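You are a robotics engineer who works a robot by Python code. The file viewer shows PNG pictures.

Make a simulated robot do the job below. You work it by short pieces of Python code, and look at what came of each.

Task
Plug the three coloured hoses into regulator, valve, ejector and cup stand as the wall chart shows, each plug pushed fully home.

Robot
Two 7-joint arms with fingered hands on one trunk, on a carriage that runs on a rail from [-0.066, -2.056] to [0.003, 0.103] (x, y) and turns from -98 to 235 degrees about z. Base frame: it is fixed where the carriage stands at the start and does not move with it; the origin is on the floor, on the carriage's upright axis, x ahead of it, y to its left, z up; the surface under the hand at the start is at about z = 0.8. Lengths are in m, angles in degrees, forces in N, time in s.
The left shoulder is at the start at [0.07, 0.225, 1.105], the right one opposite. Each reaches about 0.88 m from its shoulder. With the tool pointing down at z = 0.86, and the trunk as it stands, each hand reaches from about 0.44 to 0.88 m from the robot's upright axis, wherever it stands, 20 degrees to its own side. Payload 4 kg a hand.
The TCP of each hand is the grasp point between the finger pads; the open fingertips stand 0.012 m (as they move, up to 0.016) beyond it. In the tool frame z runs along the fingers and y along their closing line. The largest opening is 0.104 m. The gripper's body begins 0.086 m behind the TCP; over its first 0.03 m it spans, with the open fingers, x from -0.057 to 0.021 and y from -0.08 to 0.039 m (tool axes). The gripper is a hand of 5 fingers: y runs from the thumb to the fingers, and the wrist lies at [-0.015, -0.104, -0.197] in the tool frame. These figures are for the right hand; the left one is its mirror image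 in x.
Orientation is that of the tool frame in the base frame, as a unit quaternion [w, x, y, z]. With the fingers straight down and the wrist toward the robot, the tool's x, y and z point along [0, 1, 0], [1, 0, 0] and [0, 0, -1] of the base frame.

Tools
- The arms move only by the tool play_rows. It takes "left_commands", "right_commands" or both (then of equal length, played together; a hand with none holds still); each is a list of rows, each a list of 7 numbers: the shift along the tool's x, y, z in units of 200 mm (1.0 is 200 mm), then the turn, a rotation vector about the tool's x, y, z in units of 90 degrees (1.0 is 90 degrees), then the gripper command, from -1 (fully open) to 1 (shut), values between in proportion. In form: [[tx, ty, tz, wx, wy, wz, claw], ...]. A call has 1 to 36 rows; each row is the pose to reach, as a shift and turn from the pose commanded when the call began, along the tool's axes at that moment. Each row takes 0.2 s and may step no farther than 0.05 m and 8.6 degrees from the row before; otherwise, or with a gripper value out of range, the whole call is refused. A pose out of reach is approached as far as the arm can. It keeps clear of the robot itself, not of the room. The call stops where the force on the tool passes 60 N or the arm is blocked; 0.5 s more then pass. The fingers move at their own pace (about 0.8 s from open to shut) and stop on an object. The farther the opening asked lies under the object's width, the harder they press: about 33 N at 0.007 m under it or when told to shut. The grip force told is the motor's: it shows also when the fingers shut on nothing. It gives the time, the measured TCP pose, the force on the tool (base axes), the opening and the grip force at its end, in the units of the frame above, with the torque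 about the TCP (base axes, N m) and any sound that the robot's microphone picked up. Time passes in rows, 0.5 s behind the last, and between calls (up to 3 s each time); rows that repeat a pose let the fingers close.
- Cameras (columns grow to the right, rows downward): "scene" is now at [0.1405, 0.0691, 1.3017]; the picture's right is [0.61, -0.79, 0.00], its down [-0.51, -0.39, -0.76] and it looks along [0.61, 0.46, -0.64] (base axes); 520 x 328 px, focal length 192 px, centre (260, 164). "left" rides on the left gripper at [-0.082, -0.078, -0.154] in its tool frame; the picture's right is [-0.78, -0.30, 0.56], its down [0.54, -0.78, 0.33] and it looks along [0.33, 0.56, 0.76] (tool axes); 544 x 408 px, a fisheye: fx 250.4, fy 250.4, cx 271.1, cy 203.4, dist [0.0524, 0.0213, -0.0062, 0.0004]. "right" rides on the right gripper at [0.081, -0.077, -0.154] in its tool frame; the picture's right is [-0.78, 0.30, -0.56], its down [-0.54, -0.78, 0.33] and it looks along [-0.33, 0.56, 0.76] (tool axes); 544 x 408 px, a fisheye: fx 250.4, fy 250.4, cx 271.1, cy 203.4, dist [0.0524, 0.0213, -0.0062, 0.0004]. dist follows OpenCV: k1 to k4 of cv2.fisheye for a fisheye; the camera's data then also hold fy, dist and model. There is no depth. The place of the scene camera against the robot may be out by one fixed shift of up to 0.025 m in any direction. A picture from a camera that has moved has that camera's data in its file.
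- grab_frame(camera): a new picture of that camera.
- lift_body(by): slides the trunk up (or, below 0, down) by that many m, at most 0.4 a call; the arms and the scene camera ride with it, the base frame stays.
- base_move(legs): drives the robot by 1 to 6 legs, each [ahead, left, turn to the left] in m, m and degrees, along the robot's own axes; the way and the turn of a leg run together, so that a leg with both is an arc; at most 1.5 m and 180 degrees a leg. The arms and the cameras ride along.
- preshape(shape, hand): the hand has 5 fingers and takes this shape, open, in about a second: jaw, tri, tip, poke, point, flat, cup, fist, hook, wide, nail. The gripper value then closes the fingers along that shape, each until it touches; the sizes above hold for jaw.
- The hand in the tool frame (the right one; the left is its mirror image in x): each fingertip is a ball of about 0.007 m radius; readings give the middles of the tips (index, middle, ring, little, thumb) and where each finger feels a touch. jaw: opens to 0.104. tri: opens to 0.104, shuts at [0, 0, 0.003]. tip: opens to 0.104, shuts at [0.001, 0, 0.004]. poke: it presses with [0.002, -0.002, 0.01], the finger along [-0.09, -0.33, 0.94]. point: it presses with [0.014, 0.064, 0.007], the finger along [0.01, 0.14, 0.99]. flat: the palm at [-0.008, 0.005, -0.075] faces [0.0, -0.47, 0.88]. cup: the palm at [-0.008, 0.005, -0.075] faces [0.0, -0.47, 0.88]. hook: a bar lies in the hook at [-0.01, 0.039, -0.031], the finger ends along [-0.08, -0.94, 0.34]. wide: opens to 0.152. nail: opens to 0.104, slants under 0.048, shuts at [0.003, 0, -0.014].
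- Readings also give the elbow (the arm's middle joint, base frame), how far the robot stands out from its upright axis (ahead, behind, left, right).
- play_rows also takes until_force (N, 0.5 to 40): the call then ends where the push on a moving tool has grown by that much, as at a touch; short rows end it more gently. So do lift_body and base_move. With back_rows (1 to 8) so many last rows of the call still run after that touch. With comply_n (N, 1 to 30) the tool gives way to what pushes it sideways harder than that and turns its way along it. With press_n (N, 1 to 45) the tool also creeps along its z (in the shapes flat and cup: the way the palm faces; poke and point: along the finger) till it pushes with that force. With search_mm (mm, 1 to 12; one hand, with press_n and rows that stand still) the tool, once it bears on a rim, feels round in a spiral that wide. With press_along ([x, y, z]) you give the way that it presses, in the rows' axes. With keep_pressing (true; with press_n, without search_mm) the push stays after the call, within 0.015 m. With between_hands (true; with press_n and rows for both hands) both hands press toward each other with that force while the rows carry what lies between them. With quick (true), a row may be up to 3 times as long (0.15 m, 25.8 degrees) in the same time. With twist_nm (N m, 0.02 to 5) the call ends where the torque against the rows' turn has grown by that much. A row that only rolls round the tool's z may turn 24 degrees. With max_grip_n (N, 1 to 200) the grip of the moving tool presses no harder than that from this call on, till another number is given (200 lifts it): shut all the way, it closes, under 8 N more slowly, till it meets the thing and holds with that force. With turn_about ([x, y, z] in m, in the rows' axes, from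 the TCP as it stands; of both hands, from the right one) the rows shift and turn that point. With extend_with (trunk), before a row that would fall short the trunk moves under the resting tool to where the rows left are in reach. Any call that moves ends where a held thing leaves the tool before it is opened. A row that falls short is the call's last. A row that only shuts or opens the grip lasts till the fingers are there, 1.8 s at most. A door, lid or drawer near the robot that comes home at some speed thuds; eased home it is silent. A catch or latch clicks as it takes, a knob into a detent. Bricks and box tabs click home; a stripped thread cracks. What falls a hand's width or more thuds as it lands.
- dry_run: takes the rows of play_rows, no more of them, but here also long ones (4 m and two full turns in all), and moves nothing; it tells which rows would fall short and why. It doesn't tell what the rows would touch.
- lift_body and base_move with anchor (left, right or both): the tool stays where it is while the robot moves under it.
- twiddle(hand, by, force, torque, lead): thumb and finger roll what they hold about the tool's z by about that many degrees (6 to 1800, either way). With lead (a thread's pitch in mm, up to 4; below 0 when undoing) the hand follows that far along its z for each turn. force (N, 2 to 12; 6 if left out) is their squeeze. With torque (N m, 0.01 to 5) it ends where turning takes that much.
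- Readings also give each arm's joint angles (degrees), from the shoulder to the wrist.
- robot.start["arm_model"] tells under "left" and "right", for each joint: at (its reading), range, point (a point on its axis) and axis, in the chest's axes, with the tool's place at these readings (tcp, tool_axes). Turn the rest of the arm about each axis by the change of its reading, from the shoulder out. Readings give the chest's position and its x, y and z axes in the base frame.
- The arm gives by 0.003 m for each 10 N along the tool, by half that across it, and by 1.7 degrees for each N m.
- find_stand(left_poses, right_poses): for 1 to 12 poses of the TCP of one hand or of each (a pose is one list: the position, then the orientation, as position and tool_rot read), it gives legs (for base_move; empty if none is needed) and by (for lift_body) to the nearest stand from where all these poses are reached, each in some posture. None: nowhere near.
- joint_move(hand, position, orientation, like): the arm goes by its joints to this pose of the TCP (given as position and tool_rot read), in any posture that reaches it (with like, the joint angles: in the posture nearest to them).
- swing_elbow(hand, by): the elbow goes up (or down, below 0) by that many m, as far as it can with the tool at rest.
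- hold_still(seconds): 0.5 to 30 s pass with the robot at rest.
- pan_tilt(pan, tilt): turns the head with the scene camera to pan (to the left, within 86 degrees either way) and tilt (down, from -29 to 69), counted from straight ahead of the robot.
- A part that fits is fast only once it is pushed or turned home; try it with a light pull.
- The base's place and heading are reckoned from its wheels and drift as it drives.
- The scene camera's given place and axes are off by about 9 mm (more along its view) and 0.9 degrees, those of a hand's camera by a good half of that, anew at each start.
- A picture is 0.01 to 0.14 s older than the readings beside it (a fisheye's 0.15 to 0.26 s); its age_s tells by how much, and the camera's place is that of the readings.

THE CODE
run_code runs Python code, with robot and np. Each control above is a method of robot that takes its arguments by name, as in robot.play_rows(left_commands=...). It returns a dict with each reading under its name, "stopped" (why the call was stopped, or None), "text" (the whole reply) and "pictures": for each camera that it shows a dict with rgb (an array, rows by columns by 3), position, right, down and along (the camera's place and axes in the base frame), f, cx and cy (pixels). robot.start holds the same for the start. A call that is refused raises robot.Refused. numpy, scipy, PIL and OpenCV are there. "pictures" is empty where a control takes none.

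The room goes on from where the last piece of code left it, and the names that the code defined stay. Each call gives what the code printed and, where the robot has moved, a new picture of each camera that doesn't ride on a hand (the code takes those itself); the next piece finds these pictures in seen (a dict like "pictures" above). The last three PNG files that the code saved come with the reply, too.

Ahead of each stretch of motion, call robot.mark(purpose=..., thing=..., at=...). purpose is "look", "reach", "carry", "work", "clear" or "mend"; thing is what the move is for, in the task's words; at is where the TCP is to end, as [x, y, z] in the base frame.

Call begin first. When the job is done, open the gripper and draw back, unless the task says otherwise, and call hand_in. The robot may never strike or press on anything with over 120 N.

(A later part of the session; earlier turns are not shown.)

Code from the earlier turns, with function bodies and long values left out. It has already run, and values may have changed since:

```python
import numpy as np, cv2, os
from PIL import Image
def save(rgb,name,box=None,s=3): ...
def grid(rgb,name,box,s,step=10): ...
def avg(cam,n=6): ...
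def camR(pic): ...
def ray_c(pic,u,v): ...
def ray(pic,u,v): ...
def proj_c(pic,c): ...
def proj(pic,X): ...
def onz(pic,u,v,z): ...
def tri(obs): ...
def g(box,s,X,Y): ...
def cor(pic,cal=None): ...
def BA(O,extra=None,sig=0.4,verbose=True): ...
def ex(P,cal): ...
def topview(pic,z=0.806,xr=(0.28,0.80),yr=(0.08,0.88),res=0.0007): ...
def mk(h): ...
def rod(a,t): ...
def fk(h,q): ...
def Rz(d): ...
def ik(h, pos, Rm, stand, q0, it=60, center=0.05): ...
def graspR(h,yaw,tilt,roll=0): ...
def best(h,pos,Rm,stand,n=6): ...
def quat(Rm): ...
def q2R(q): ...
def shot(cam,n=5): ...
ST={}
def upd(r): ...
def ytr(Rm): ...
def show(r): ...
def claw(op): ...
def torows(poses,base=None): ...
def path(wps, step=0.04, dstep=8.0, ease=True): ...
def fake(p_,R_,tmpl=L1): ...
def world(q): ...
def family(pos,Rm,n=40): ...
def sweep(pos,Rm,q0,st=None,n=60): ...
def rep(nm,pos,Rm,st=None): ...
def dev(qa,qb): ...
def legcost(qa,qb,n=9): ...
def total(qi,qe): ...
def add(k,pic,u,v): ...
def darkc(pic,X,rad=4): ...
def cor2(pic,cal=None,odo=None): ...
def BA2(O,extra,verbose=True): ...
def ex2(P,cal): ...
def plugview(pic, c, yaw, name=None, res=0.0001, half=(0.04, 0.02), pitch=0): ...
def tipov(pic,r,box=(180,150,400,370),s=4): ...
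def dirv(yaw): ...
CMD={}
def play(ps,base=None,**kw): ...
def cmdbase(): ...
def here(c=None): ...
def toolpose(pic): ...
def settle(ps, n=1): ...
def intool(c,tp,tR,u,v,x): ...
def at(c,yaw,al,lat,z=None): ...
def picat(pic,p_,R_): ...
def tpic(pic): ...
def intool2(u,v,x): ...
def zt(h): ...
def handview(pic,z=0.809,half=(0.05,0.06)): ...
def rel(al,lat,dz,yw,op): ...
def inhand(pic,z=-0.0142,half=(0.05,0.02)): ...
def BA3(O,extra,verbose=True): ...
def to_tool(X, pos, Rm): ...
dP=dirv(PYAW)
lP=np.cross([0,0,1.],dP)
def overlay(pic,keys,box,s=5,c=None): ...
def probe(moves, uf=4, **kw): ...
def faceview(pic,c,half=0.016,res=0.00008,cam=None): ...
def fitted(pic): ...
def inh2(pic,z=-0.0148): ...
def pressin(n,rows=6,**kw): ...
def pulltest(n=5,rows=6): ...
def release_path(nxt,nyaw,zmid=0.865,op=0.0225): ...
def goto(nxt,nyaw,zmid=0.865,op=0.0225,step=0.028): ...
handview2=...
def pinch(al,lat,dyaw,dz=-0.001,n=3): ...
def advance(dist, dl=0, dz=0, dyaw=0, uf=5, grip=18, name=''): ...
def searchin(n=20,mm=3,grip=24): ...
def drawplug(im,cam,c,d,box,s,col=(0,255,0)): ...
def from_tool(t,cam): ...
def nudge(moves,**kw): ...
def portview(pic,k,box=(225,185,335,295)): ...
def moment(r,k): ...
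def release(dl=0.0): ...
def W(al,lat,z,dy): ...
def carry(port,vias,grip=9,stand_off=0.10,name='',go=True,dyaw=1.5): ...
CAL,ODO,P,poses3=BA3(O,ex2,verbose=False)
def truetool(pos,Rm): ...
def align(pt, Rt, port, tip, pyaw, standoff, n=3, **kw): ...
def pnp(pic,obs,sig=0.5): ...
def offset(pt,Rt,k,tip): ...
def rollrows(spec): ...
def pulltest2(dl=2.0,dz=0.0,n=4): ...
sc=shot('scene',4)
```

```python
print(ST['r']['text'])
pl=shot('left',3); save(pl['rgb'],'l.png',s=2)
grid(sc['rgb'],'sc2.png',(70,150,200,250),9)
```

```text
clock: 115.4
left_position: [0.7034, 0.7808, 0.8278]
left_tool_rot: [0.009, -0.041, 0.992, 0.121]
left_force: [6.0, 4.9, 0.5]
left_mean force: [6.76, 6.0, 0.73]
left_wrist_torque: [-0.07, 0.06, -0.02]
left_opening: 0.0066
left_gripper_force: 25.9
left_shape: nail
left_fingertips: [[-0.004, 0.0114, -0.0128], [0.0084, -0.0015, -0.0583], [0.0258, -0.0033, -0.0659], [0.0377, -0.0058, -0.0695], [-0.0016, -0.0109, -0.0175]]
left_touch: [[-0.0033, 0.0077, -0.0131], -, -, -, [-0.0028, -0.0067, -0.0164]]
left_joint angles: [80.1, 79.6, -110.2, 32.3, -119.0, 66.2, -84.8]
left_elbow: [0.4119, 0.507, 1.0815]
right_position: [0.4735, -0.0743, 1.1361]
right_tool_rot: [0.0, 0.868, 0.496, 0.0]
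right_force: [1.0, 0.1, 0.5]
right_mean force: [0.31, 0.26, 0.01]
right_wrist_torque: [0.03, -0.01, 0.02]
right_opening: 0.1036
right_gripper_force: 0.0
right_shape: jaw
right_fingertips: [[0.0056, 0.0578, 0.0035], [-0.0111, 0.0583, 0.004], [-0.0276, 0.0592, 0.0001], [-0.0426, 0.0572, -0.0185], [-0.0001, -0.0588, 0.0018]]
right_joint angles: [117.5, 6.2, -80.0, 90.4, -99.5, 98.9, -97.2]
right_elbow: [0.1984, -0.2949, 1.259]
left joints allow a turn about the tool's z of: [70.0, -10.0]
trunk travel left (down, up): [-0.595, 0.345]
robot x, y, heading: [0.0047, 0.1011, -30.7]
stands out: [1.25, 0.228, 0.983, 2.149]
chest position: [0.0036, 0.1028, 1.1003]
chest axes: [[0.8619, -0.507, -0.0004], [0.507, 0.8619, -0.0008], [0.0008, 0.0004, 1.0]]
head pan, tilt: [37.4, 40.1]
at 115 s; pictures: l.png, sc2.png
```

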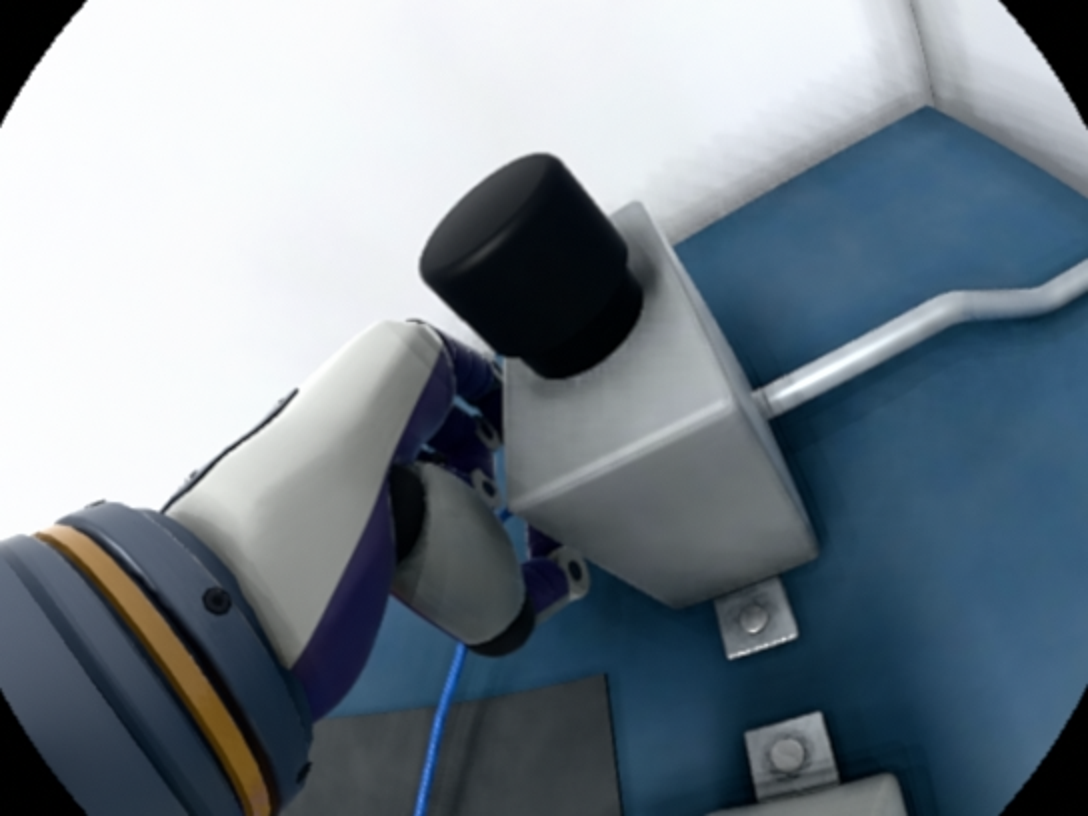

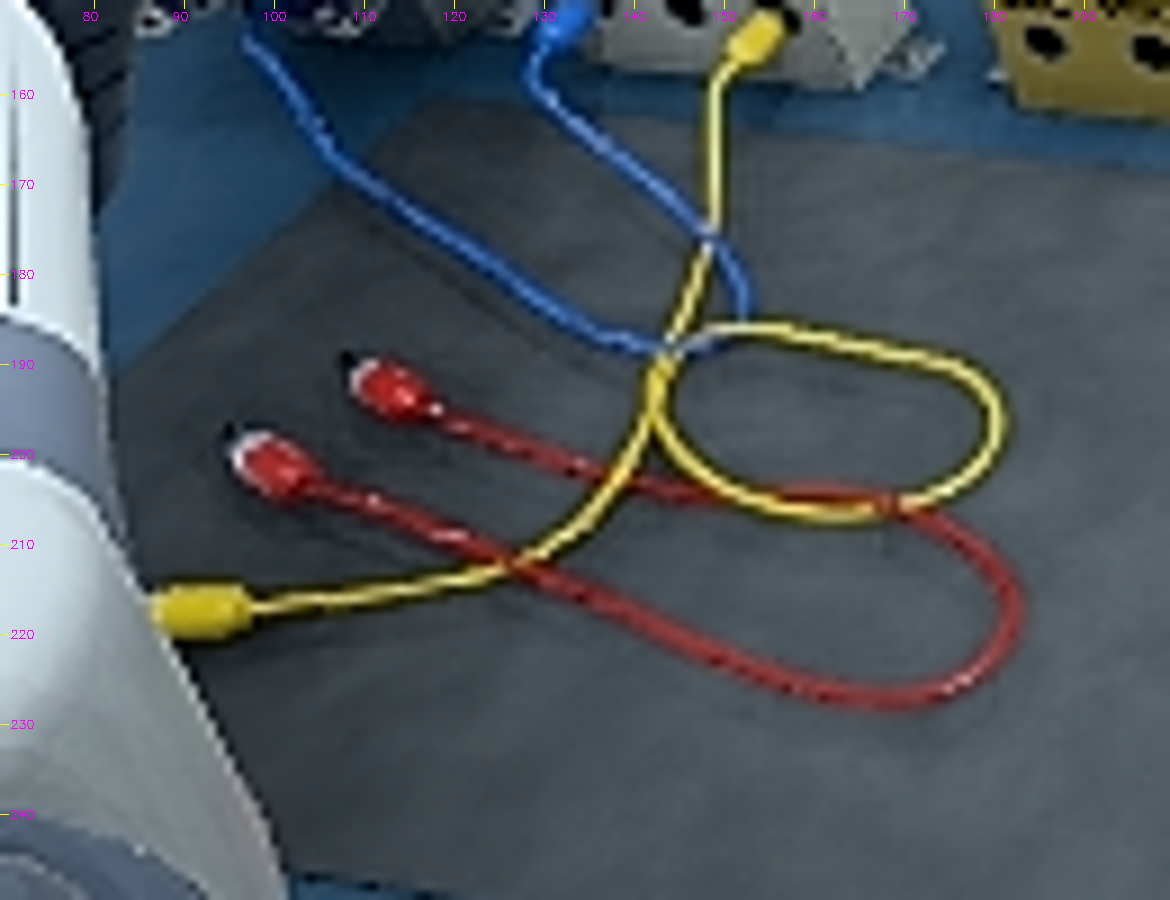

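```python
ims=[plugview(sc,c,y,half=(0.045,0.02)) for c,y in [((0.526,0.607,0.8095),67),((0.489,0.623,0.8095),67),((0.431,0.605,0.8095),93)]]
Image.fromarray(np.vstack(ims)).save('pv.png')
p0=ST['p'].copy(); R0_=ST['R']; a=ytr(R0_); co=claw(0.038); s_=0.003*lP; up=-R0_[:,2]
ps=[(p0+0.001*dP+s_,R0_,co),(p0+0.001*dP+s_,R0_,co),(p0-0.003*dP+0.008*up+s_,R0_,co),(p0-0.016*dP+0.024*up+s_,graspR('left',a[0],1,12.5),co),(p0-0.038*dP+0.036*up+s_,graspR('left',a[0]+2,0,10),co)]
nxt=at((0.489,0.623,0),67,-0.0065,0,0.834)
h=[*ps[-1][0],a[0]+2,0,10,0]; mid=(np.array(h[:3])+nxt)/2; mid[2]=0.87
ps2=[(p_,R_,claw(0.0225)) for p_,R_,c in settle(path([h,[*mid,40,0,2,0],[*nxt,67,0,0,0]],step=0.028,dstep=7.5),2)]
print(len(ps),len(ps2)); print(robot.dry_run(left_commands=torows(ps+ps2))['text'])
```

```text
5 12
every row is in reach
left fingertips at the last pose, as now bent (base frame): [[0.476, 0.625, 0.848], [0.483, 0.608, 0.893], [0.479, 0.591, 0.9], [0.476, 0.58, 0.905], [0.496, 0.614, 0.852]]
at 115 s; pictures: scene, pv.png
```

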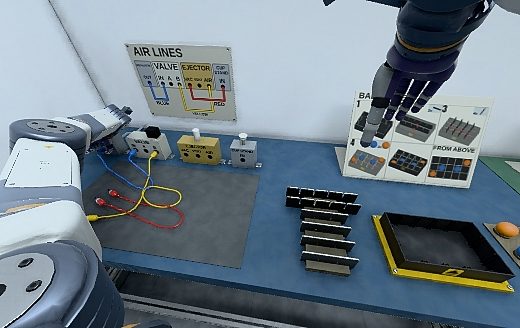

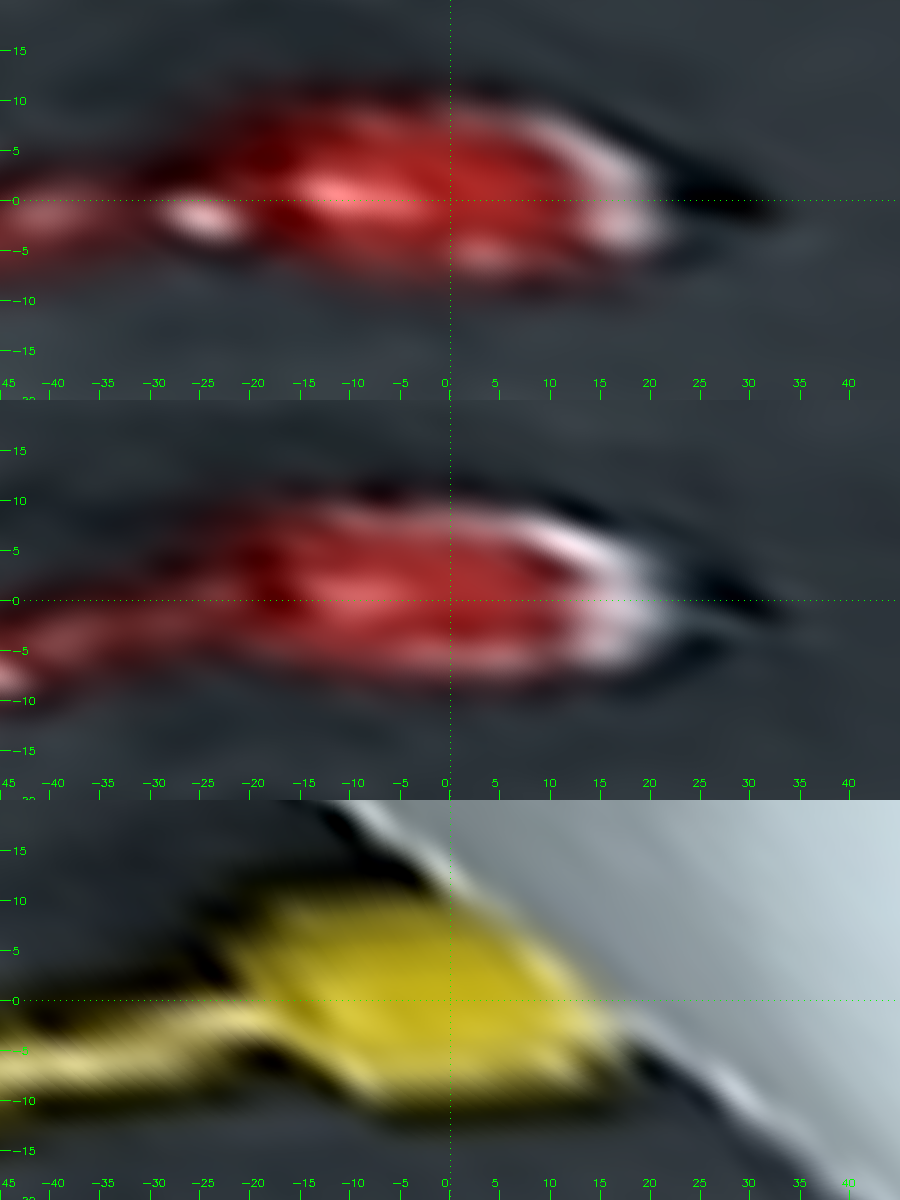

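```python
robot.mark(purpose='clear',thing='blue hose plug in regulator OUT',at=ps[-1][0].tolist())
CMD['ok']=False
r=play(ps)
if r['stopped'] is None:
    robot.mark(purpose='reach',thing='red hose plug',at=nxt.tolist())
    r=play(ps2,cmdbase())
pl=shot('left',4); save(pl['rgb'],'l.png',s=2); Image.fromarray(handview2(pl)).save('hv.png')
```

```text
t 116.9 stopped None p [0.6628 0.7768 0.8613] ytr [ 7.13 -0.06 10.12] F [-0.3, -0.1, -0.6] T [-0.01, -0.04, -0.02] open 0.0401 grip 0.0
  tips [[-0.0025, 0.0259, -0.014], [0.0094, -0.0031, -0.0474], [0.0246, -0.0085, -0.0568], [0.0352, -0.0076, -0.063], [-0.0013, -0.0269, -0.0168]] q [89.9, 90.6, -105.0, 47.9, -127.9, 78.0, -86.0] chest [0.0035, 0.1023, 1.1001]
  >> left joints allow a turn about the tool's z of: [70.0, -20.0]
t 119.8 stopped None p [0.485  0.6163 0.835 ] ytr [67.25  0.22  0.13] F [-0.7, 0.2, 0.7] T [-0.04, 0.05, 0.02] open 0.0224 grip 0.1
  tips [[-0.0018, 0.0178, -0.0145], [0.0086, -0.0046, -0.0477], [0.0249, -0.0066, -0.0551], [0.0365, -0.0079, -0.062], [-0.0022, -0.0186, -0.0143]] q [74.0, 108.7, -92.7, 88.1, -93.0, 108.4, -13.9] chest [0.0031, 0.1029, 1.103]
  >> left joints allow a turn about the tool's z of: [140.0, -290.0]
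at 120 s; pictures: scene, l.png, hv.png
```

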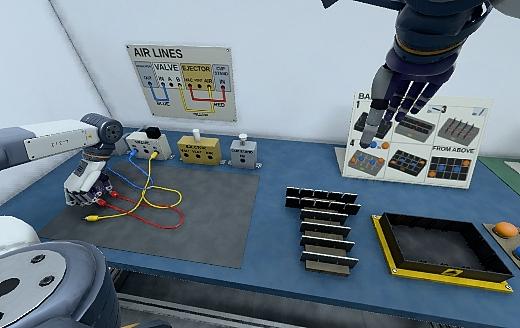

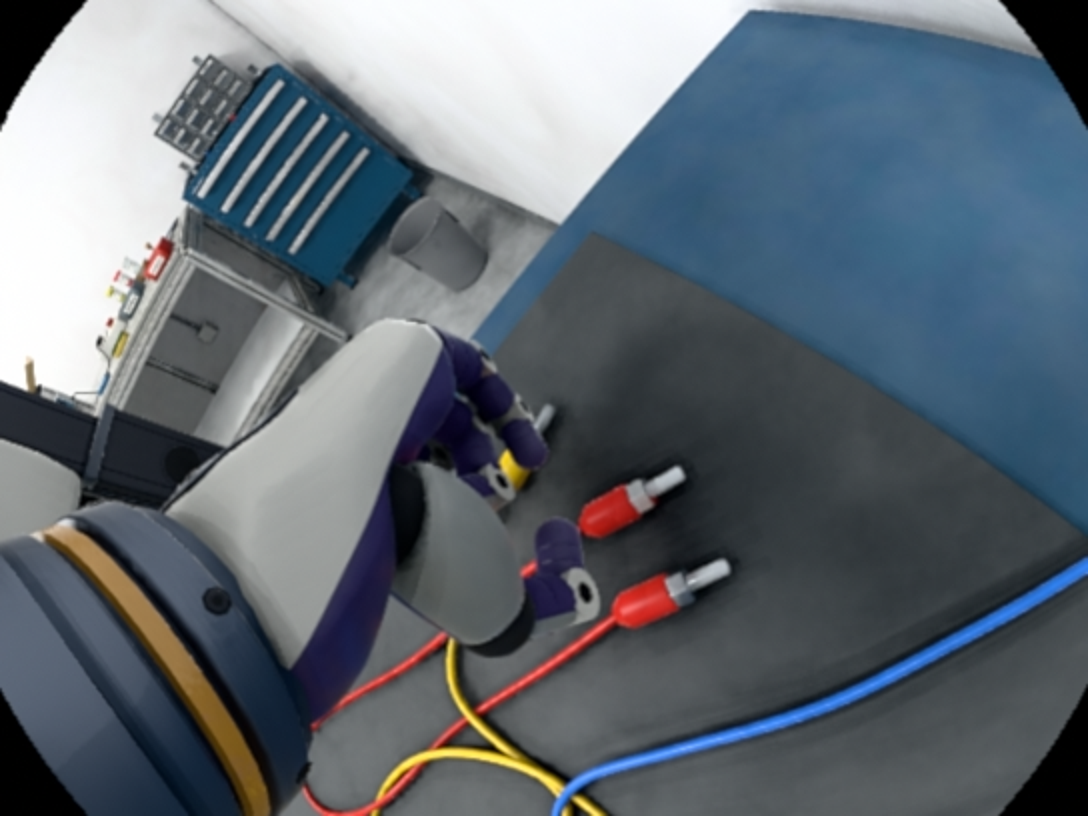

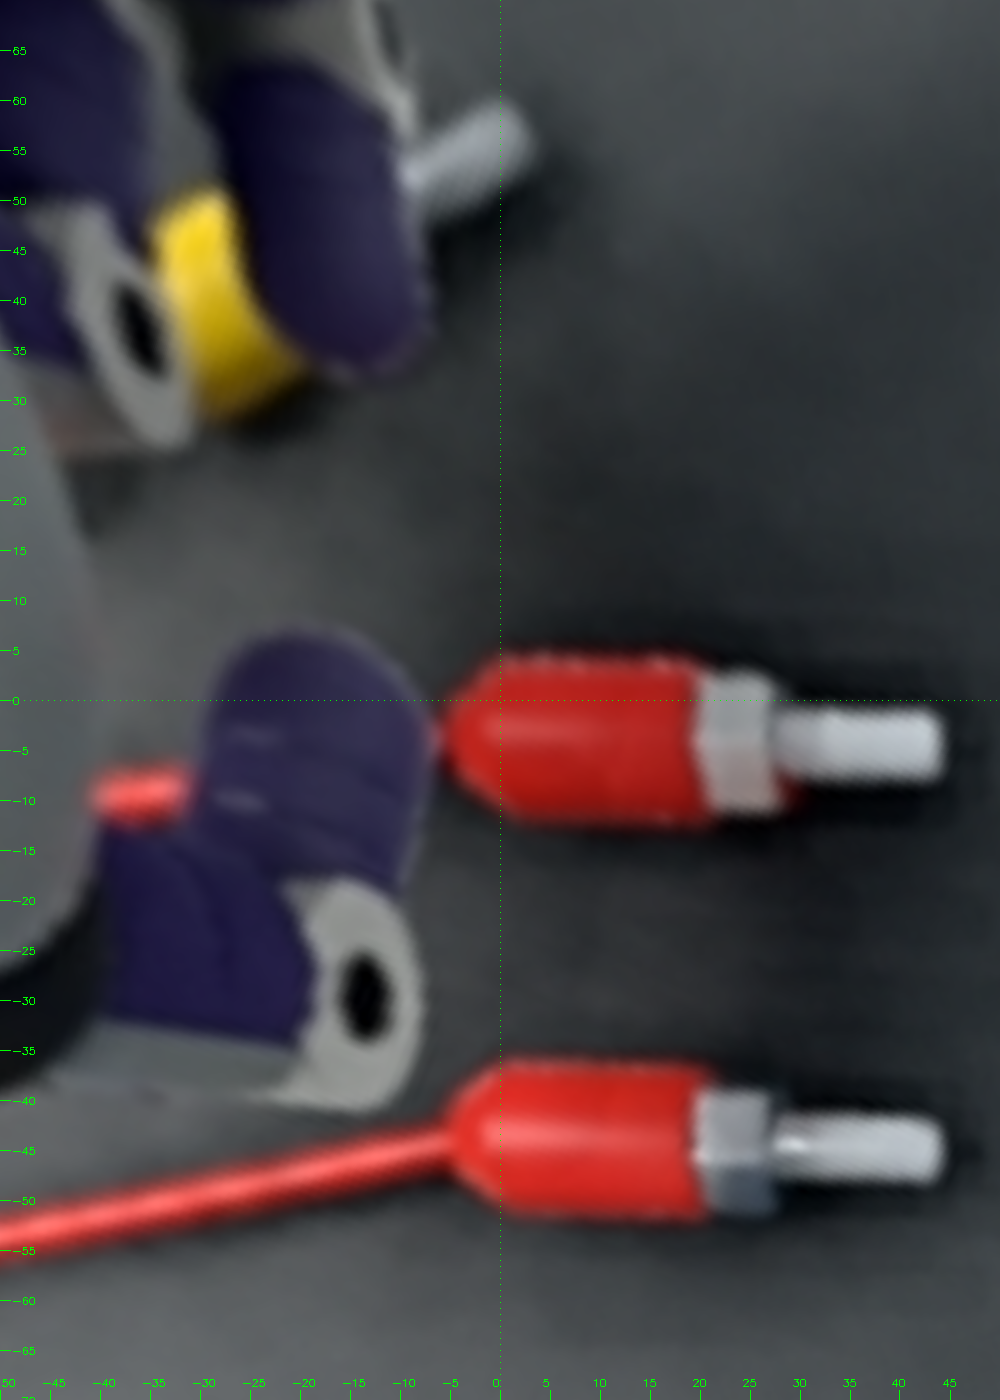

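```python
pb=ST['p'].copy(); y0=ytr(ST['R'])[0]; co=claw(0.0225)
W=[(0.002,-0.0003,0.823,-0.5),(0.003,-0.0006,0.812,-1),(0.003,-0.0005,0.8065,-1),(0.003,0.005,0.8035,0),(0.003,0.010,0.801,1),(0.003,0.0135,0.799,2),(0.003,0.0145,0.798,2),(0.003,0.0145,0.798,2)]
ps=[(at(pb,y0,a_,l_,z_),graspR('left',y0+dy,0,0),co) for a_,l_,z_,dy in W]
robot.mark(purpose='reach',thing='red hose plug',at=ps[-1][0].tolist())
r=play(ps,(ST['p'],ST['R']),until_force=6)
pl=shot('left',4); save(pl['rgb'],'l.png',(170,150,400,340),s=4); Image.fromarray(handview2(pl)).save('hv.png')
```

```text
t 122.3 stopped stopped in row 7 (left hand): the force on the tool changed by as much as was asked; the commanded pose now lies on the row's line, as far along as the tool got p [0.478  0.6224 0.8019] ytr [68.65 -0.32 -0.47] F [0.5, 0.3, -0.5] T [0.01, 0.0, 0.01] open 0.0232 grip 0.1
  tips [[-0.0018, 0.0178, -0.0145], [0.0086, -0.0046, -0.0477], [0.0249, -0.0066, -0.0551], [0.0365, -0.0079, -0.062], [-0.003, -0.02, -0.0147]] q [72.1, 107.8, -97.1, 85.9, -90.9, 102.1, -13.8] chest [0.003, 0.1027, 1.1029]
  >> left joints allow a turn about the tool's z of: [270.0, -290.0]
  >> stopped in row 7 (left hand): the force on the tool changed by as much as was asked; the commanded pose now lies on the row's line, as far along as the tool got
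at 122 s; pictures: scene, l.png, hv.png
```

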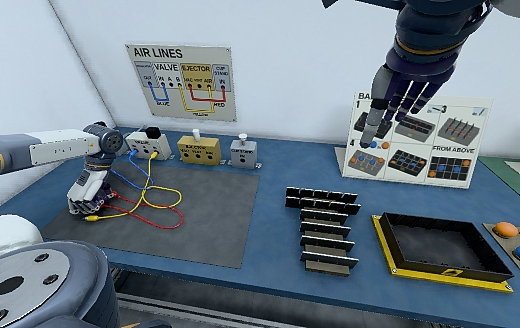

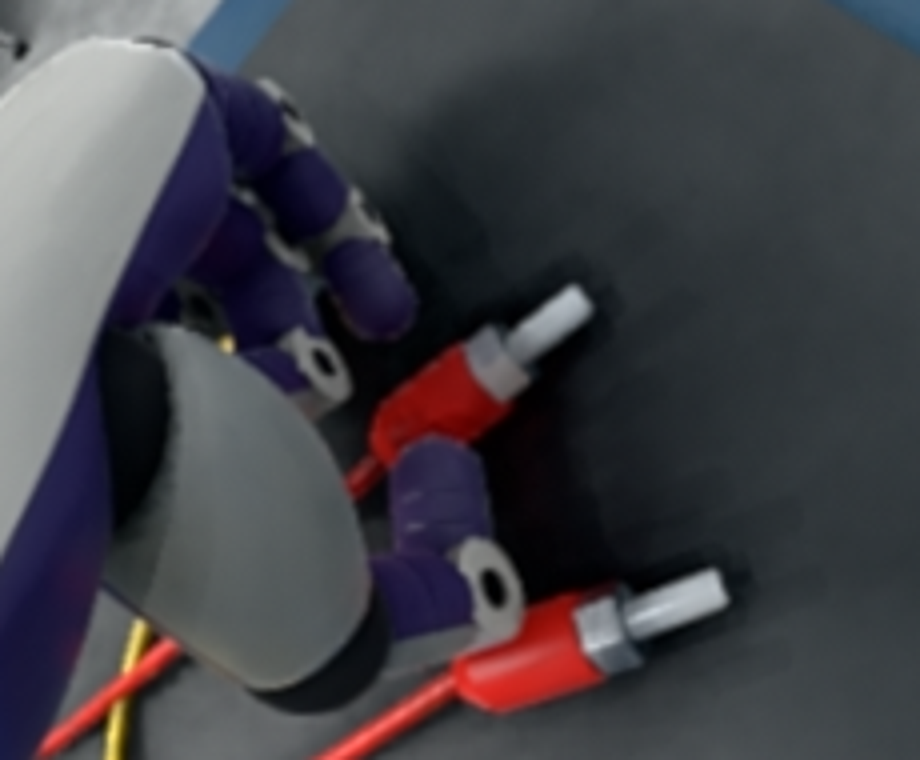

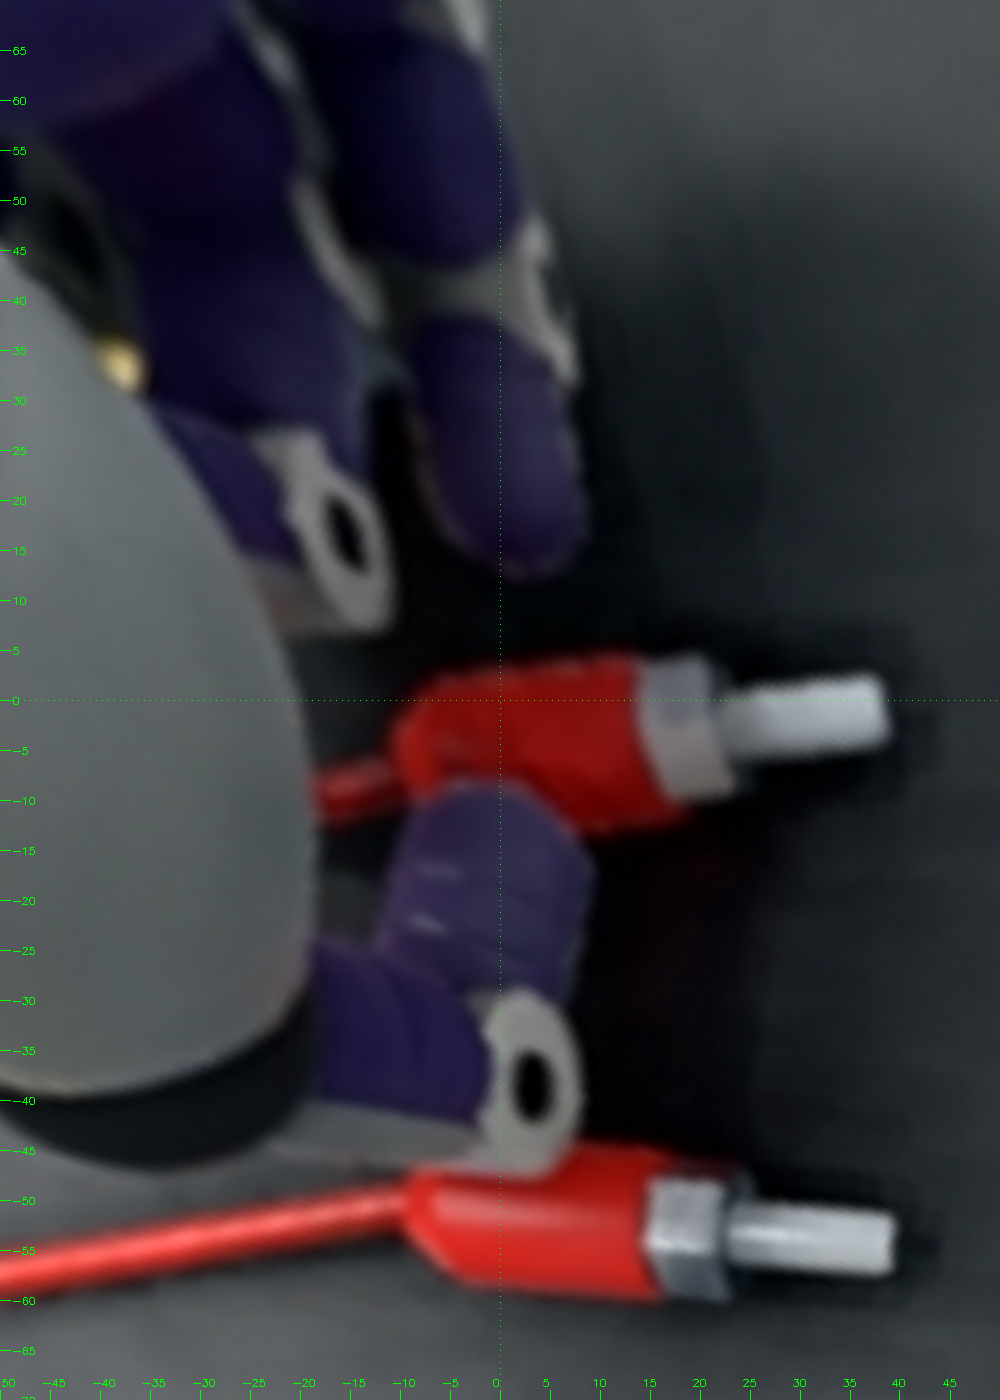

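```python
pb=ST['p'].copy(); y0=ytr(ST['R'])[0]; co=claw(0.0225)
W=[(-0.0005,0.0035,0.802,1),(-0.001,0.007,0.8015,2),(-0.0015,0.009,0.7995,3.5),(-0.0015,0.0095,0.798,4),(-0.0015,0.0095,0.798,4)]
ps=[(at(pb,y0,a_,l_,z_),graspR('left',y0+dy,0,0),co) for a_,l_,z_,dy in W]
robot.mark(purpose='reach',thing='red hose plug',at=ps[-1][0].tolist())
r=play(ps,(ST['p'],ST['R']),until_force=5)
pl=shot('left',4); save(pl['rgb'],'l.png',(170,150,400,340),s=4); Image.fromarray(handview2(pl)).save('hv.png')
```

```text
t 123.5 stopped None p [0.4676 0.6234 0.799 ] ytr [73.49  0.34  0.46] F [0.7, 0.0, 0.4] T [-0.01, -0.01, 0.02] open 0.0228 grip 0.0
  tips [[-0.0018, 0.0178, -0.0145], [0.0086, -0.0046, -0.0477], [0.0249, -0.0066, -0.0551], [0.0365, -0.0079, -0.062], [-0.003, -0.02, -0.0147]] q [71.6, 108.1, -98.1, 85.5, -88.7, 101.9, -10.1] chest [0.0031, 0.1029, 1.103]
  >> left_touch: [-, -, -, -, [-0.0023, -0.0127, -0.0126]]
  >> left joints allow a turn about the tool's z of: [270.0, -360.0]
at 124 s; pictures: scene, l.png, hv.png
```

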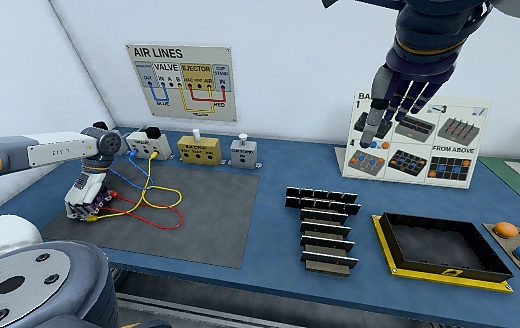

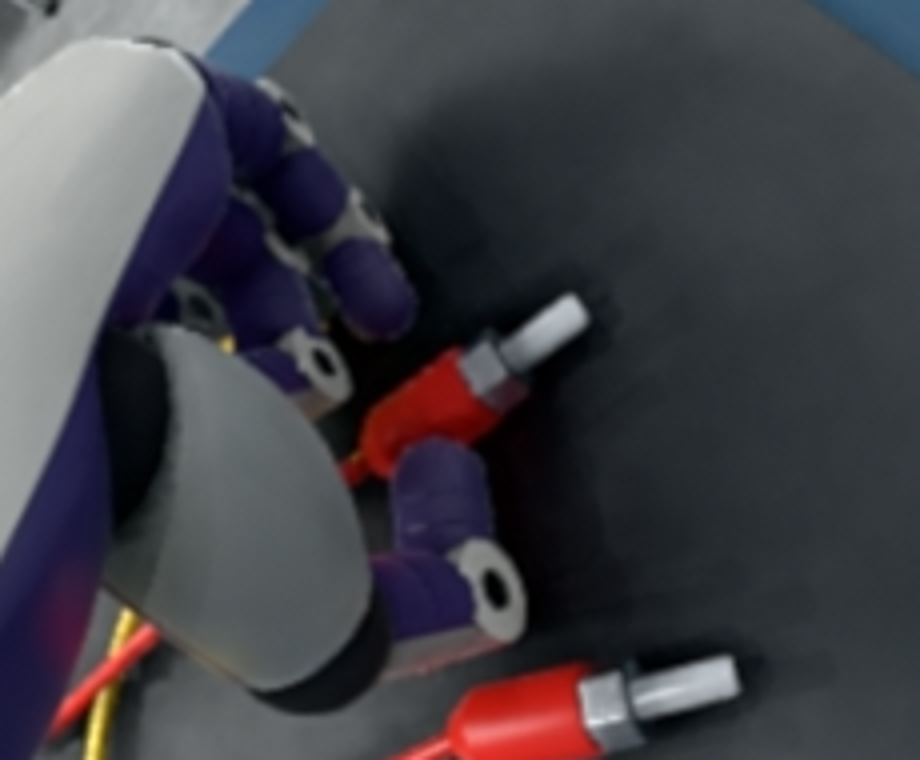

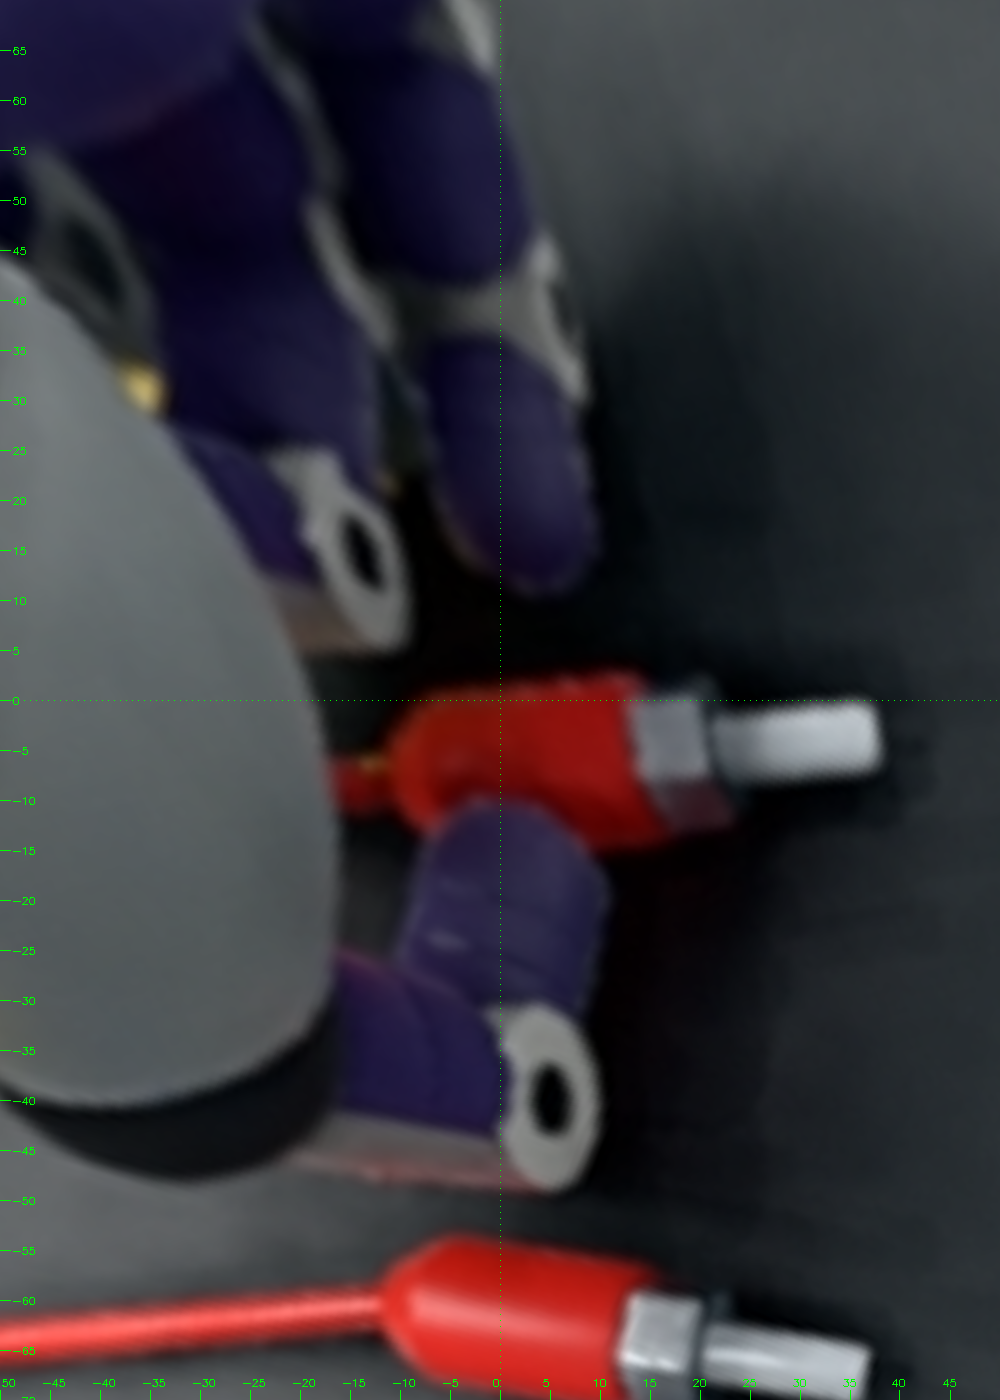

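```python
sc=shot('scene',6); grid(sc['rgb'],'sc2.png',(55,185,125,235),14)
pl=shot('left',8); im=pl['rgb'].astype(float); im=(np.clip(im/140,0,1)**0.6*255).astype(np.uint8); grid(im,'l.png',(215,190,305,270),12)
```

```text
at 124 s; pictures: sc2.png, l.png
```

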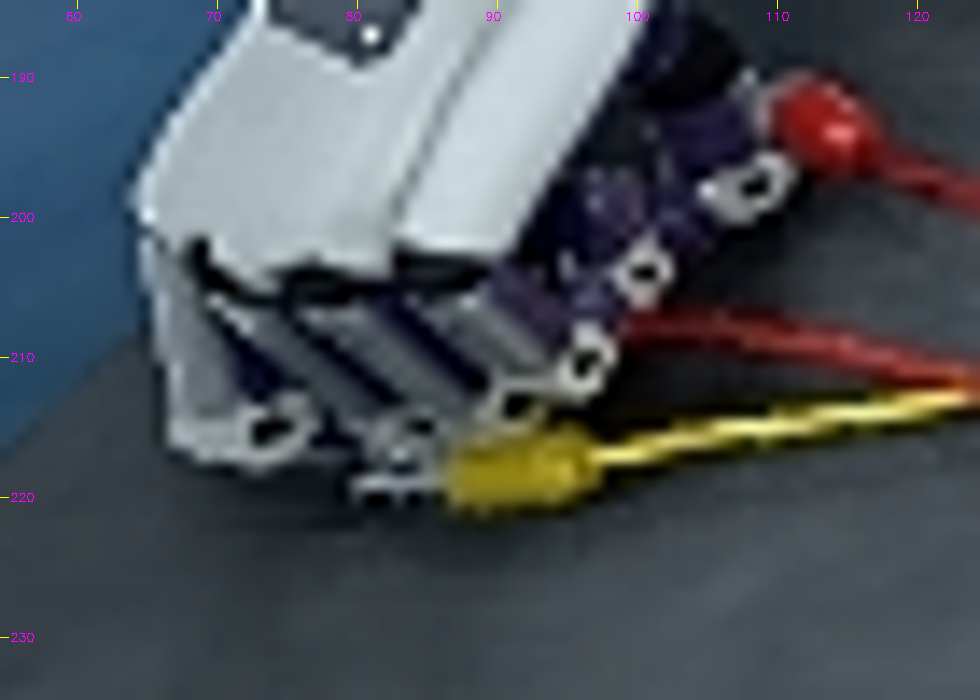

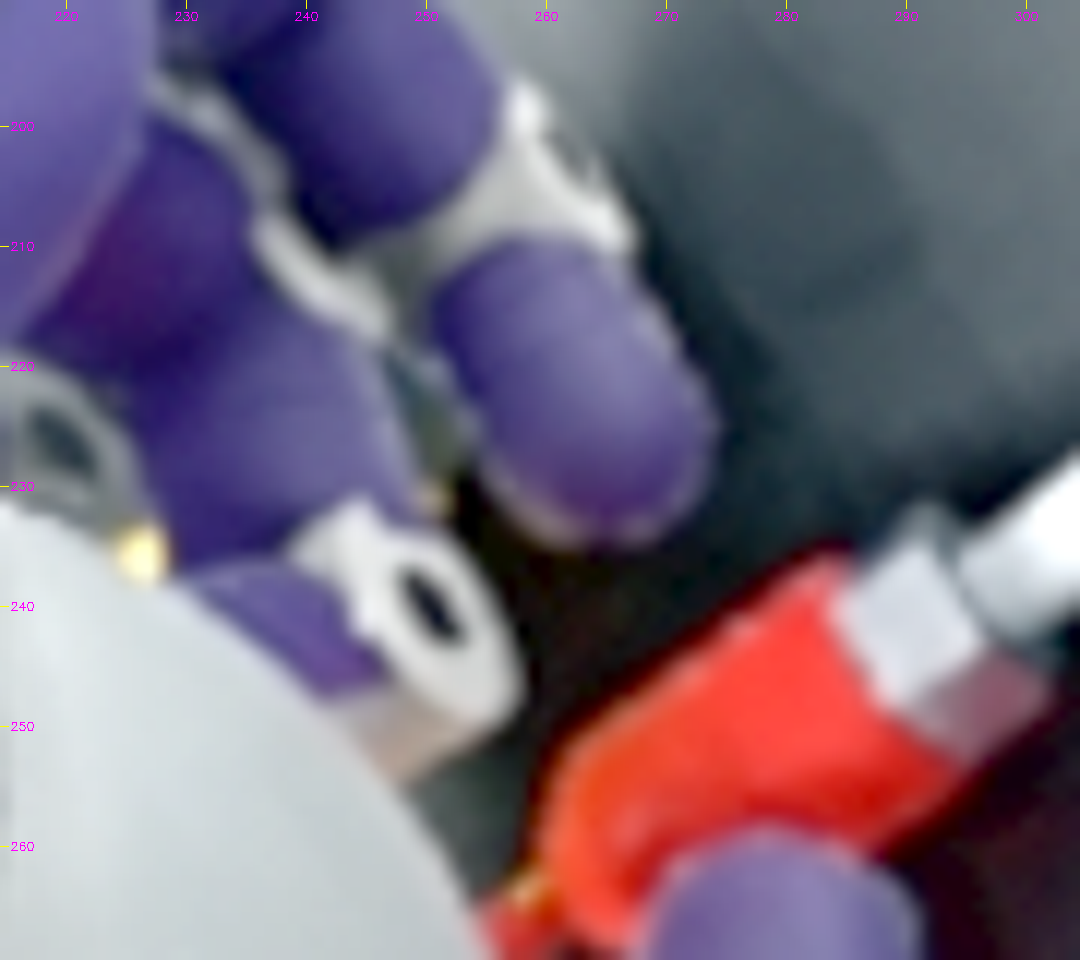

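```python
def pinch(al,lat,dyaw,dz=-0.001,n=3,op=0.0225):
    R0_=ST['R']; y=ytr(R0_)[0]; ps=[]
    for f in list(np.linspace(0,1,n)[1:])+[1]:
        ps.append((f*(at([0,0,0],y,al,lat)+[0,0,dz]),Rz(dyaw*f)@R0_,claw(op)))
    ps+=[(ps[-1][0],ps[-1][1],1.0)]*2
    r=robot.play_rows(left_commands=torows(ps,(np.zeros(3),R0_)),press_n=3,max_grip_n=5); upd(r); show(r); CMD.update(c=1.0,ok=False); return r
robot.mark(purpose='reach',thing='red hose plug',at=at(ST['p'],73.5,-0.002,-0.0045,0.795).tolist())
r=pinch(-0.002,-0.0045,2.5,dz=0,n=3,op=0.0185)
pl=shot('left',4); save(pl['rgb'],'l.png',(170,150,400,340),s=4); Image.fromarray(handview2(pl)).save('hv.png')
```

```text
t 126.0 stopped None p [0.4707 0.6217 0.7956] ytr [75.62  0.42  0.54] F [-1.8, -0.2, 2.9] T [0.03, 0.0, -0.01] open 0.0108 grip 4.8
  tips [[-0.004, 0.0121, -0.0145], [0.009, -0.003, -0.0569], [0.0248, -0.0062, -0.0633], [0.0366, -0.0071, -0.0684], [-0.0029, -0.0139, -0.0151]] q [71.5, 107.0, -98.5, 83.9, -87.3, 101.7, -8.6] chest [0.0028, 0.1027, 1.1029]
  >> left_mean force: [-0.29, -0.04, 1.42]
  >> left_touch: [[-0.0037, 0.0083, -0.0128], -, -, -, [-0.0028, -0.0081, -0.0149]]
  >> right_mean force: [0.14, -0.1, 0.1]
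  >> left joints allow a turn about the tool's z of: [270.0, -360.0]
at 126 s; pictures: scene, l.png, hv.png
```

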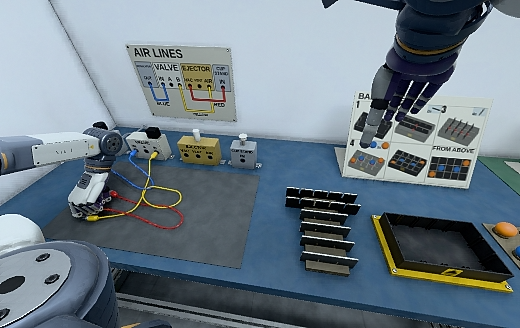

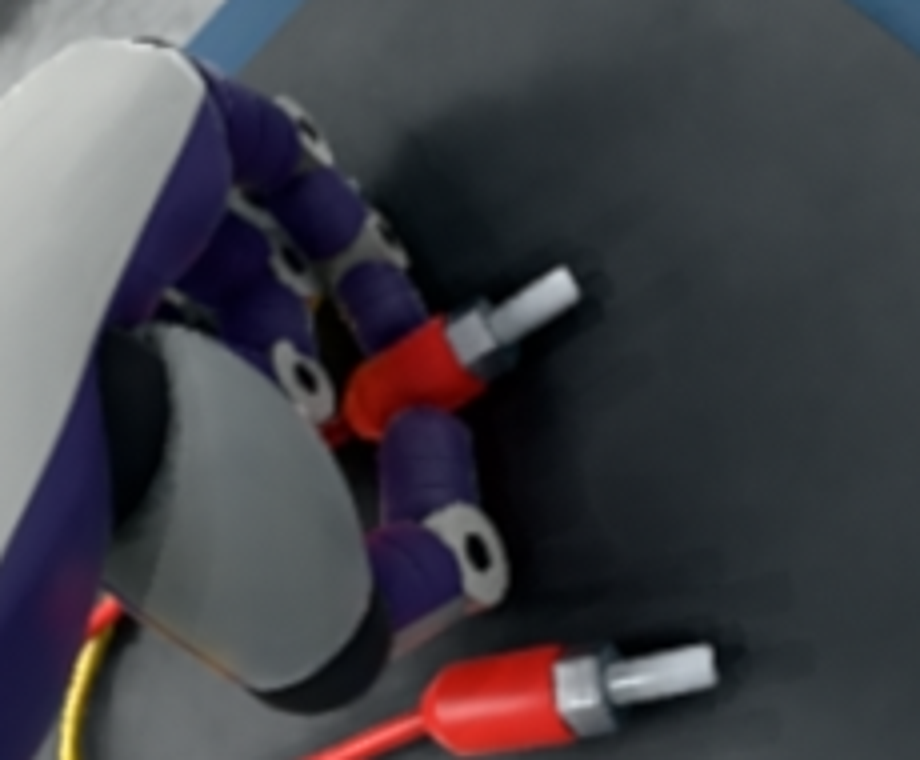

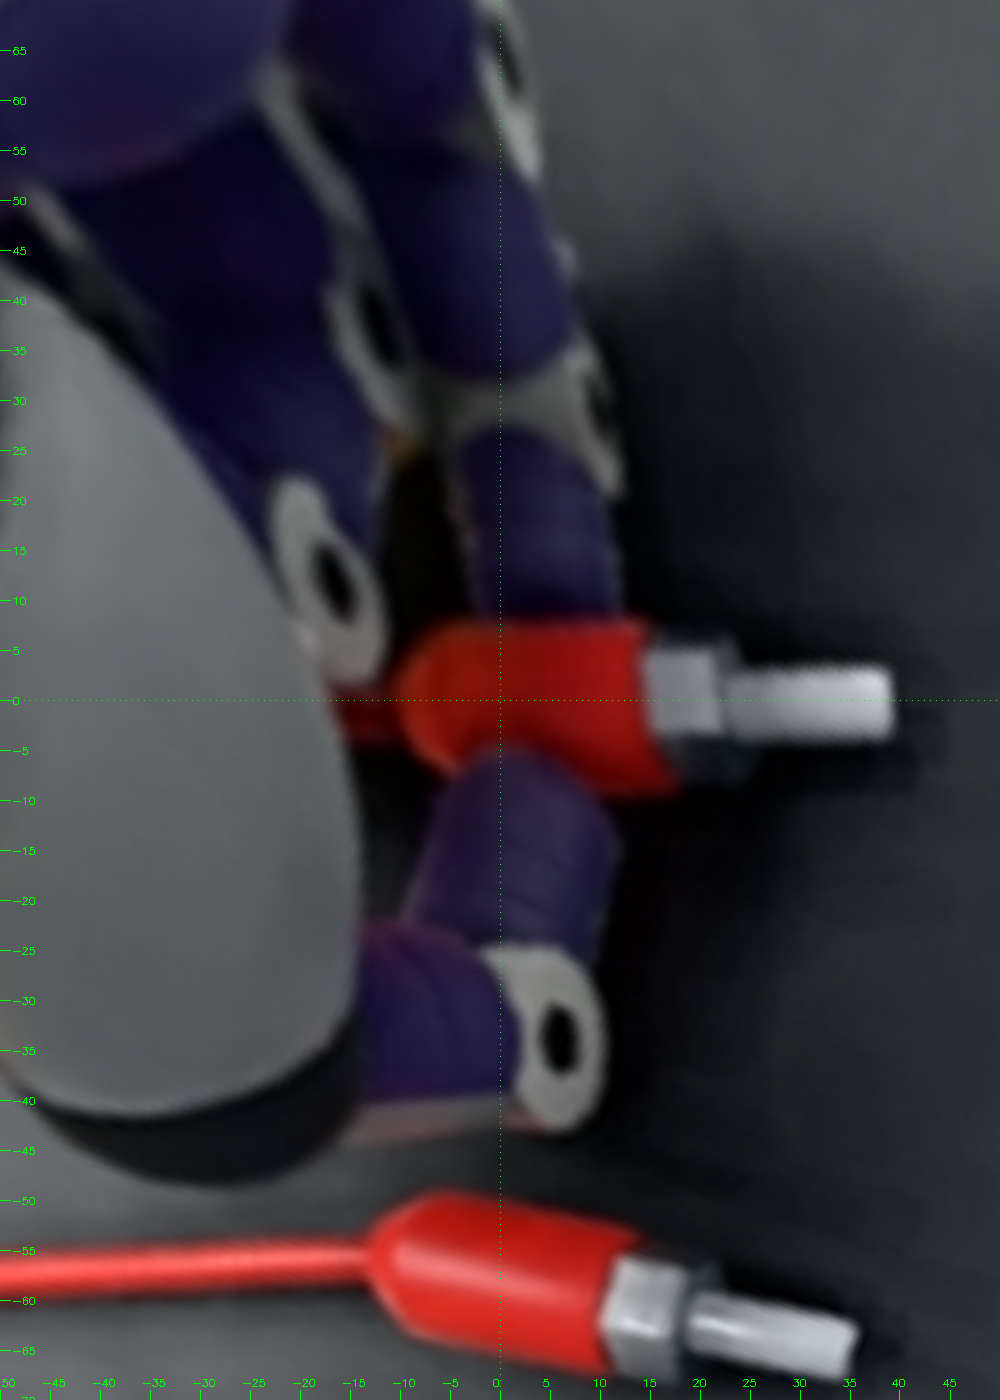

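```python
for t1,t2 in [(0,0),(6,10),(10,14)]:
    vias=[(0.478,0.60,0.845,70,t1/2),(0.505,0.51,0.875,52,t1),(0.555,0.36,0.875,22,t2)]
    carry('cup',vias,go=False)
fin=P['cup']-0.023*dP+[0,0,-0.012]
pre=P['cup']-0.10*dP+[0,0,-0.012]
for X in (pre,fin):
  w=[[*ST['p'],*ytr(ST['R']),1],[0.505,0.51,0.875,52,6,0,1],[0.555,0.36,0.875,22,10,0,1],[*pre,0,0,0,1],[*X+0.0001,0,0,0,1]]
  print(robot.dry_run(left_commands=torows(path(w,step=0.04)))['text'])
```

```text
24 every row is in reach
24 every row is in reach
24 every row is in reach
every row is in reach
left fingertips at the last pose, as now bent (base frame): [[0.618, 0.226, 0.842], [0.605, 0.211, 0.885], [0.589, 0.208, 0.891], [0.578, 0.207, 0.897], [0.617, 0.2, 0.844]]
every row is in reach
left fingertips at the last pose, as now bent (base frame): [[0.695, 0.224, 0.842], [0.682, 0.209, 0.885], [0.666, 0.206, 0.891], [0.655, 0.205, 0.897], [0.694, 0.198, 0.844]]
at 126 s; pictures: scene
```

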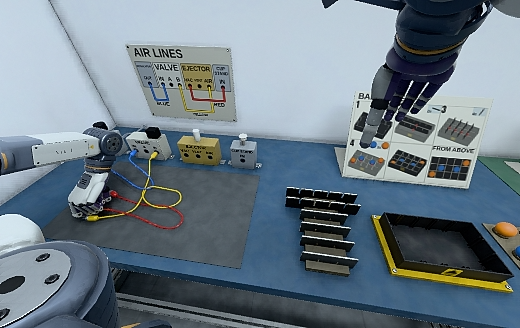

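```python
vias=[(0.478,0.60,0.845,70,2),(0.505,0.51,0.872,52,5),(0.555,0.36,0.872,22,7)]
r=carry('cup',vias,name='red hose plug to cup stand IN')
pl=shot('left',5); save(pl['rgb'],'l.png',s=2); Image.fromarray(inh2(pl,-0.0115)).save('ih.png'); print([k for k in P])
```

```text
24 every row is in reach
t 131.8 stopped None p [0.6137 0.2124 0.8289] ytr [-0.23 -0.11 -0.57] F [0.2, 0.5, -0.4] T [0.02, -0.01, -0.01] open 0.0096 grip 9.0
  tips [[-0.0027, 0.0112, -0.0136], [0.009, -0.0021, -0.0581], [0.0252, -0.0036, -0.0651], [0.037, -0.0049, -0.0691], [-0.0033, -0.0132, -0.0149]] q [-58.8, 136.3, 30.5, 100.5, -82.8, 86.6, -16.9] chest [0.0041, 0.104, 1.1017]
  >> left_touch: [[-0.0026, 0.0066, -0.0139], -, -, -, [-0.003, -0.0077, -0.0151]]
  >> left joints allow a turn about the tool's z of: [220.0, -360.0]
['reg', 'vIN', 'vA', 'vB', 'eVAC', 'eVENT', 'eAIR', 'cup', 'B1', 'B2', 'R1', 'R2', 'Y1', 'Y2', 'e_tl', 'e_tr', 'e_btl', 'e_btr', 'e_br', 'c_tl', 'c_tr', 'mat_fr', 'mat_nr', 'mat_nl', 'mat_fl', 'v_tr', 'v_tl', 'v_btr', 'v_br', 'v_screw', 'sol', 'e_screw', 'r_tr', 'r_br', 'e_screwL']
at 132 s; pictures: scene, l.png, ih.png
```

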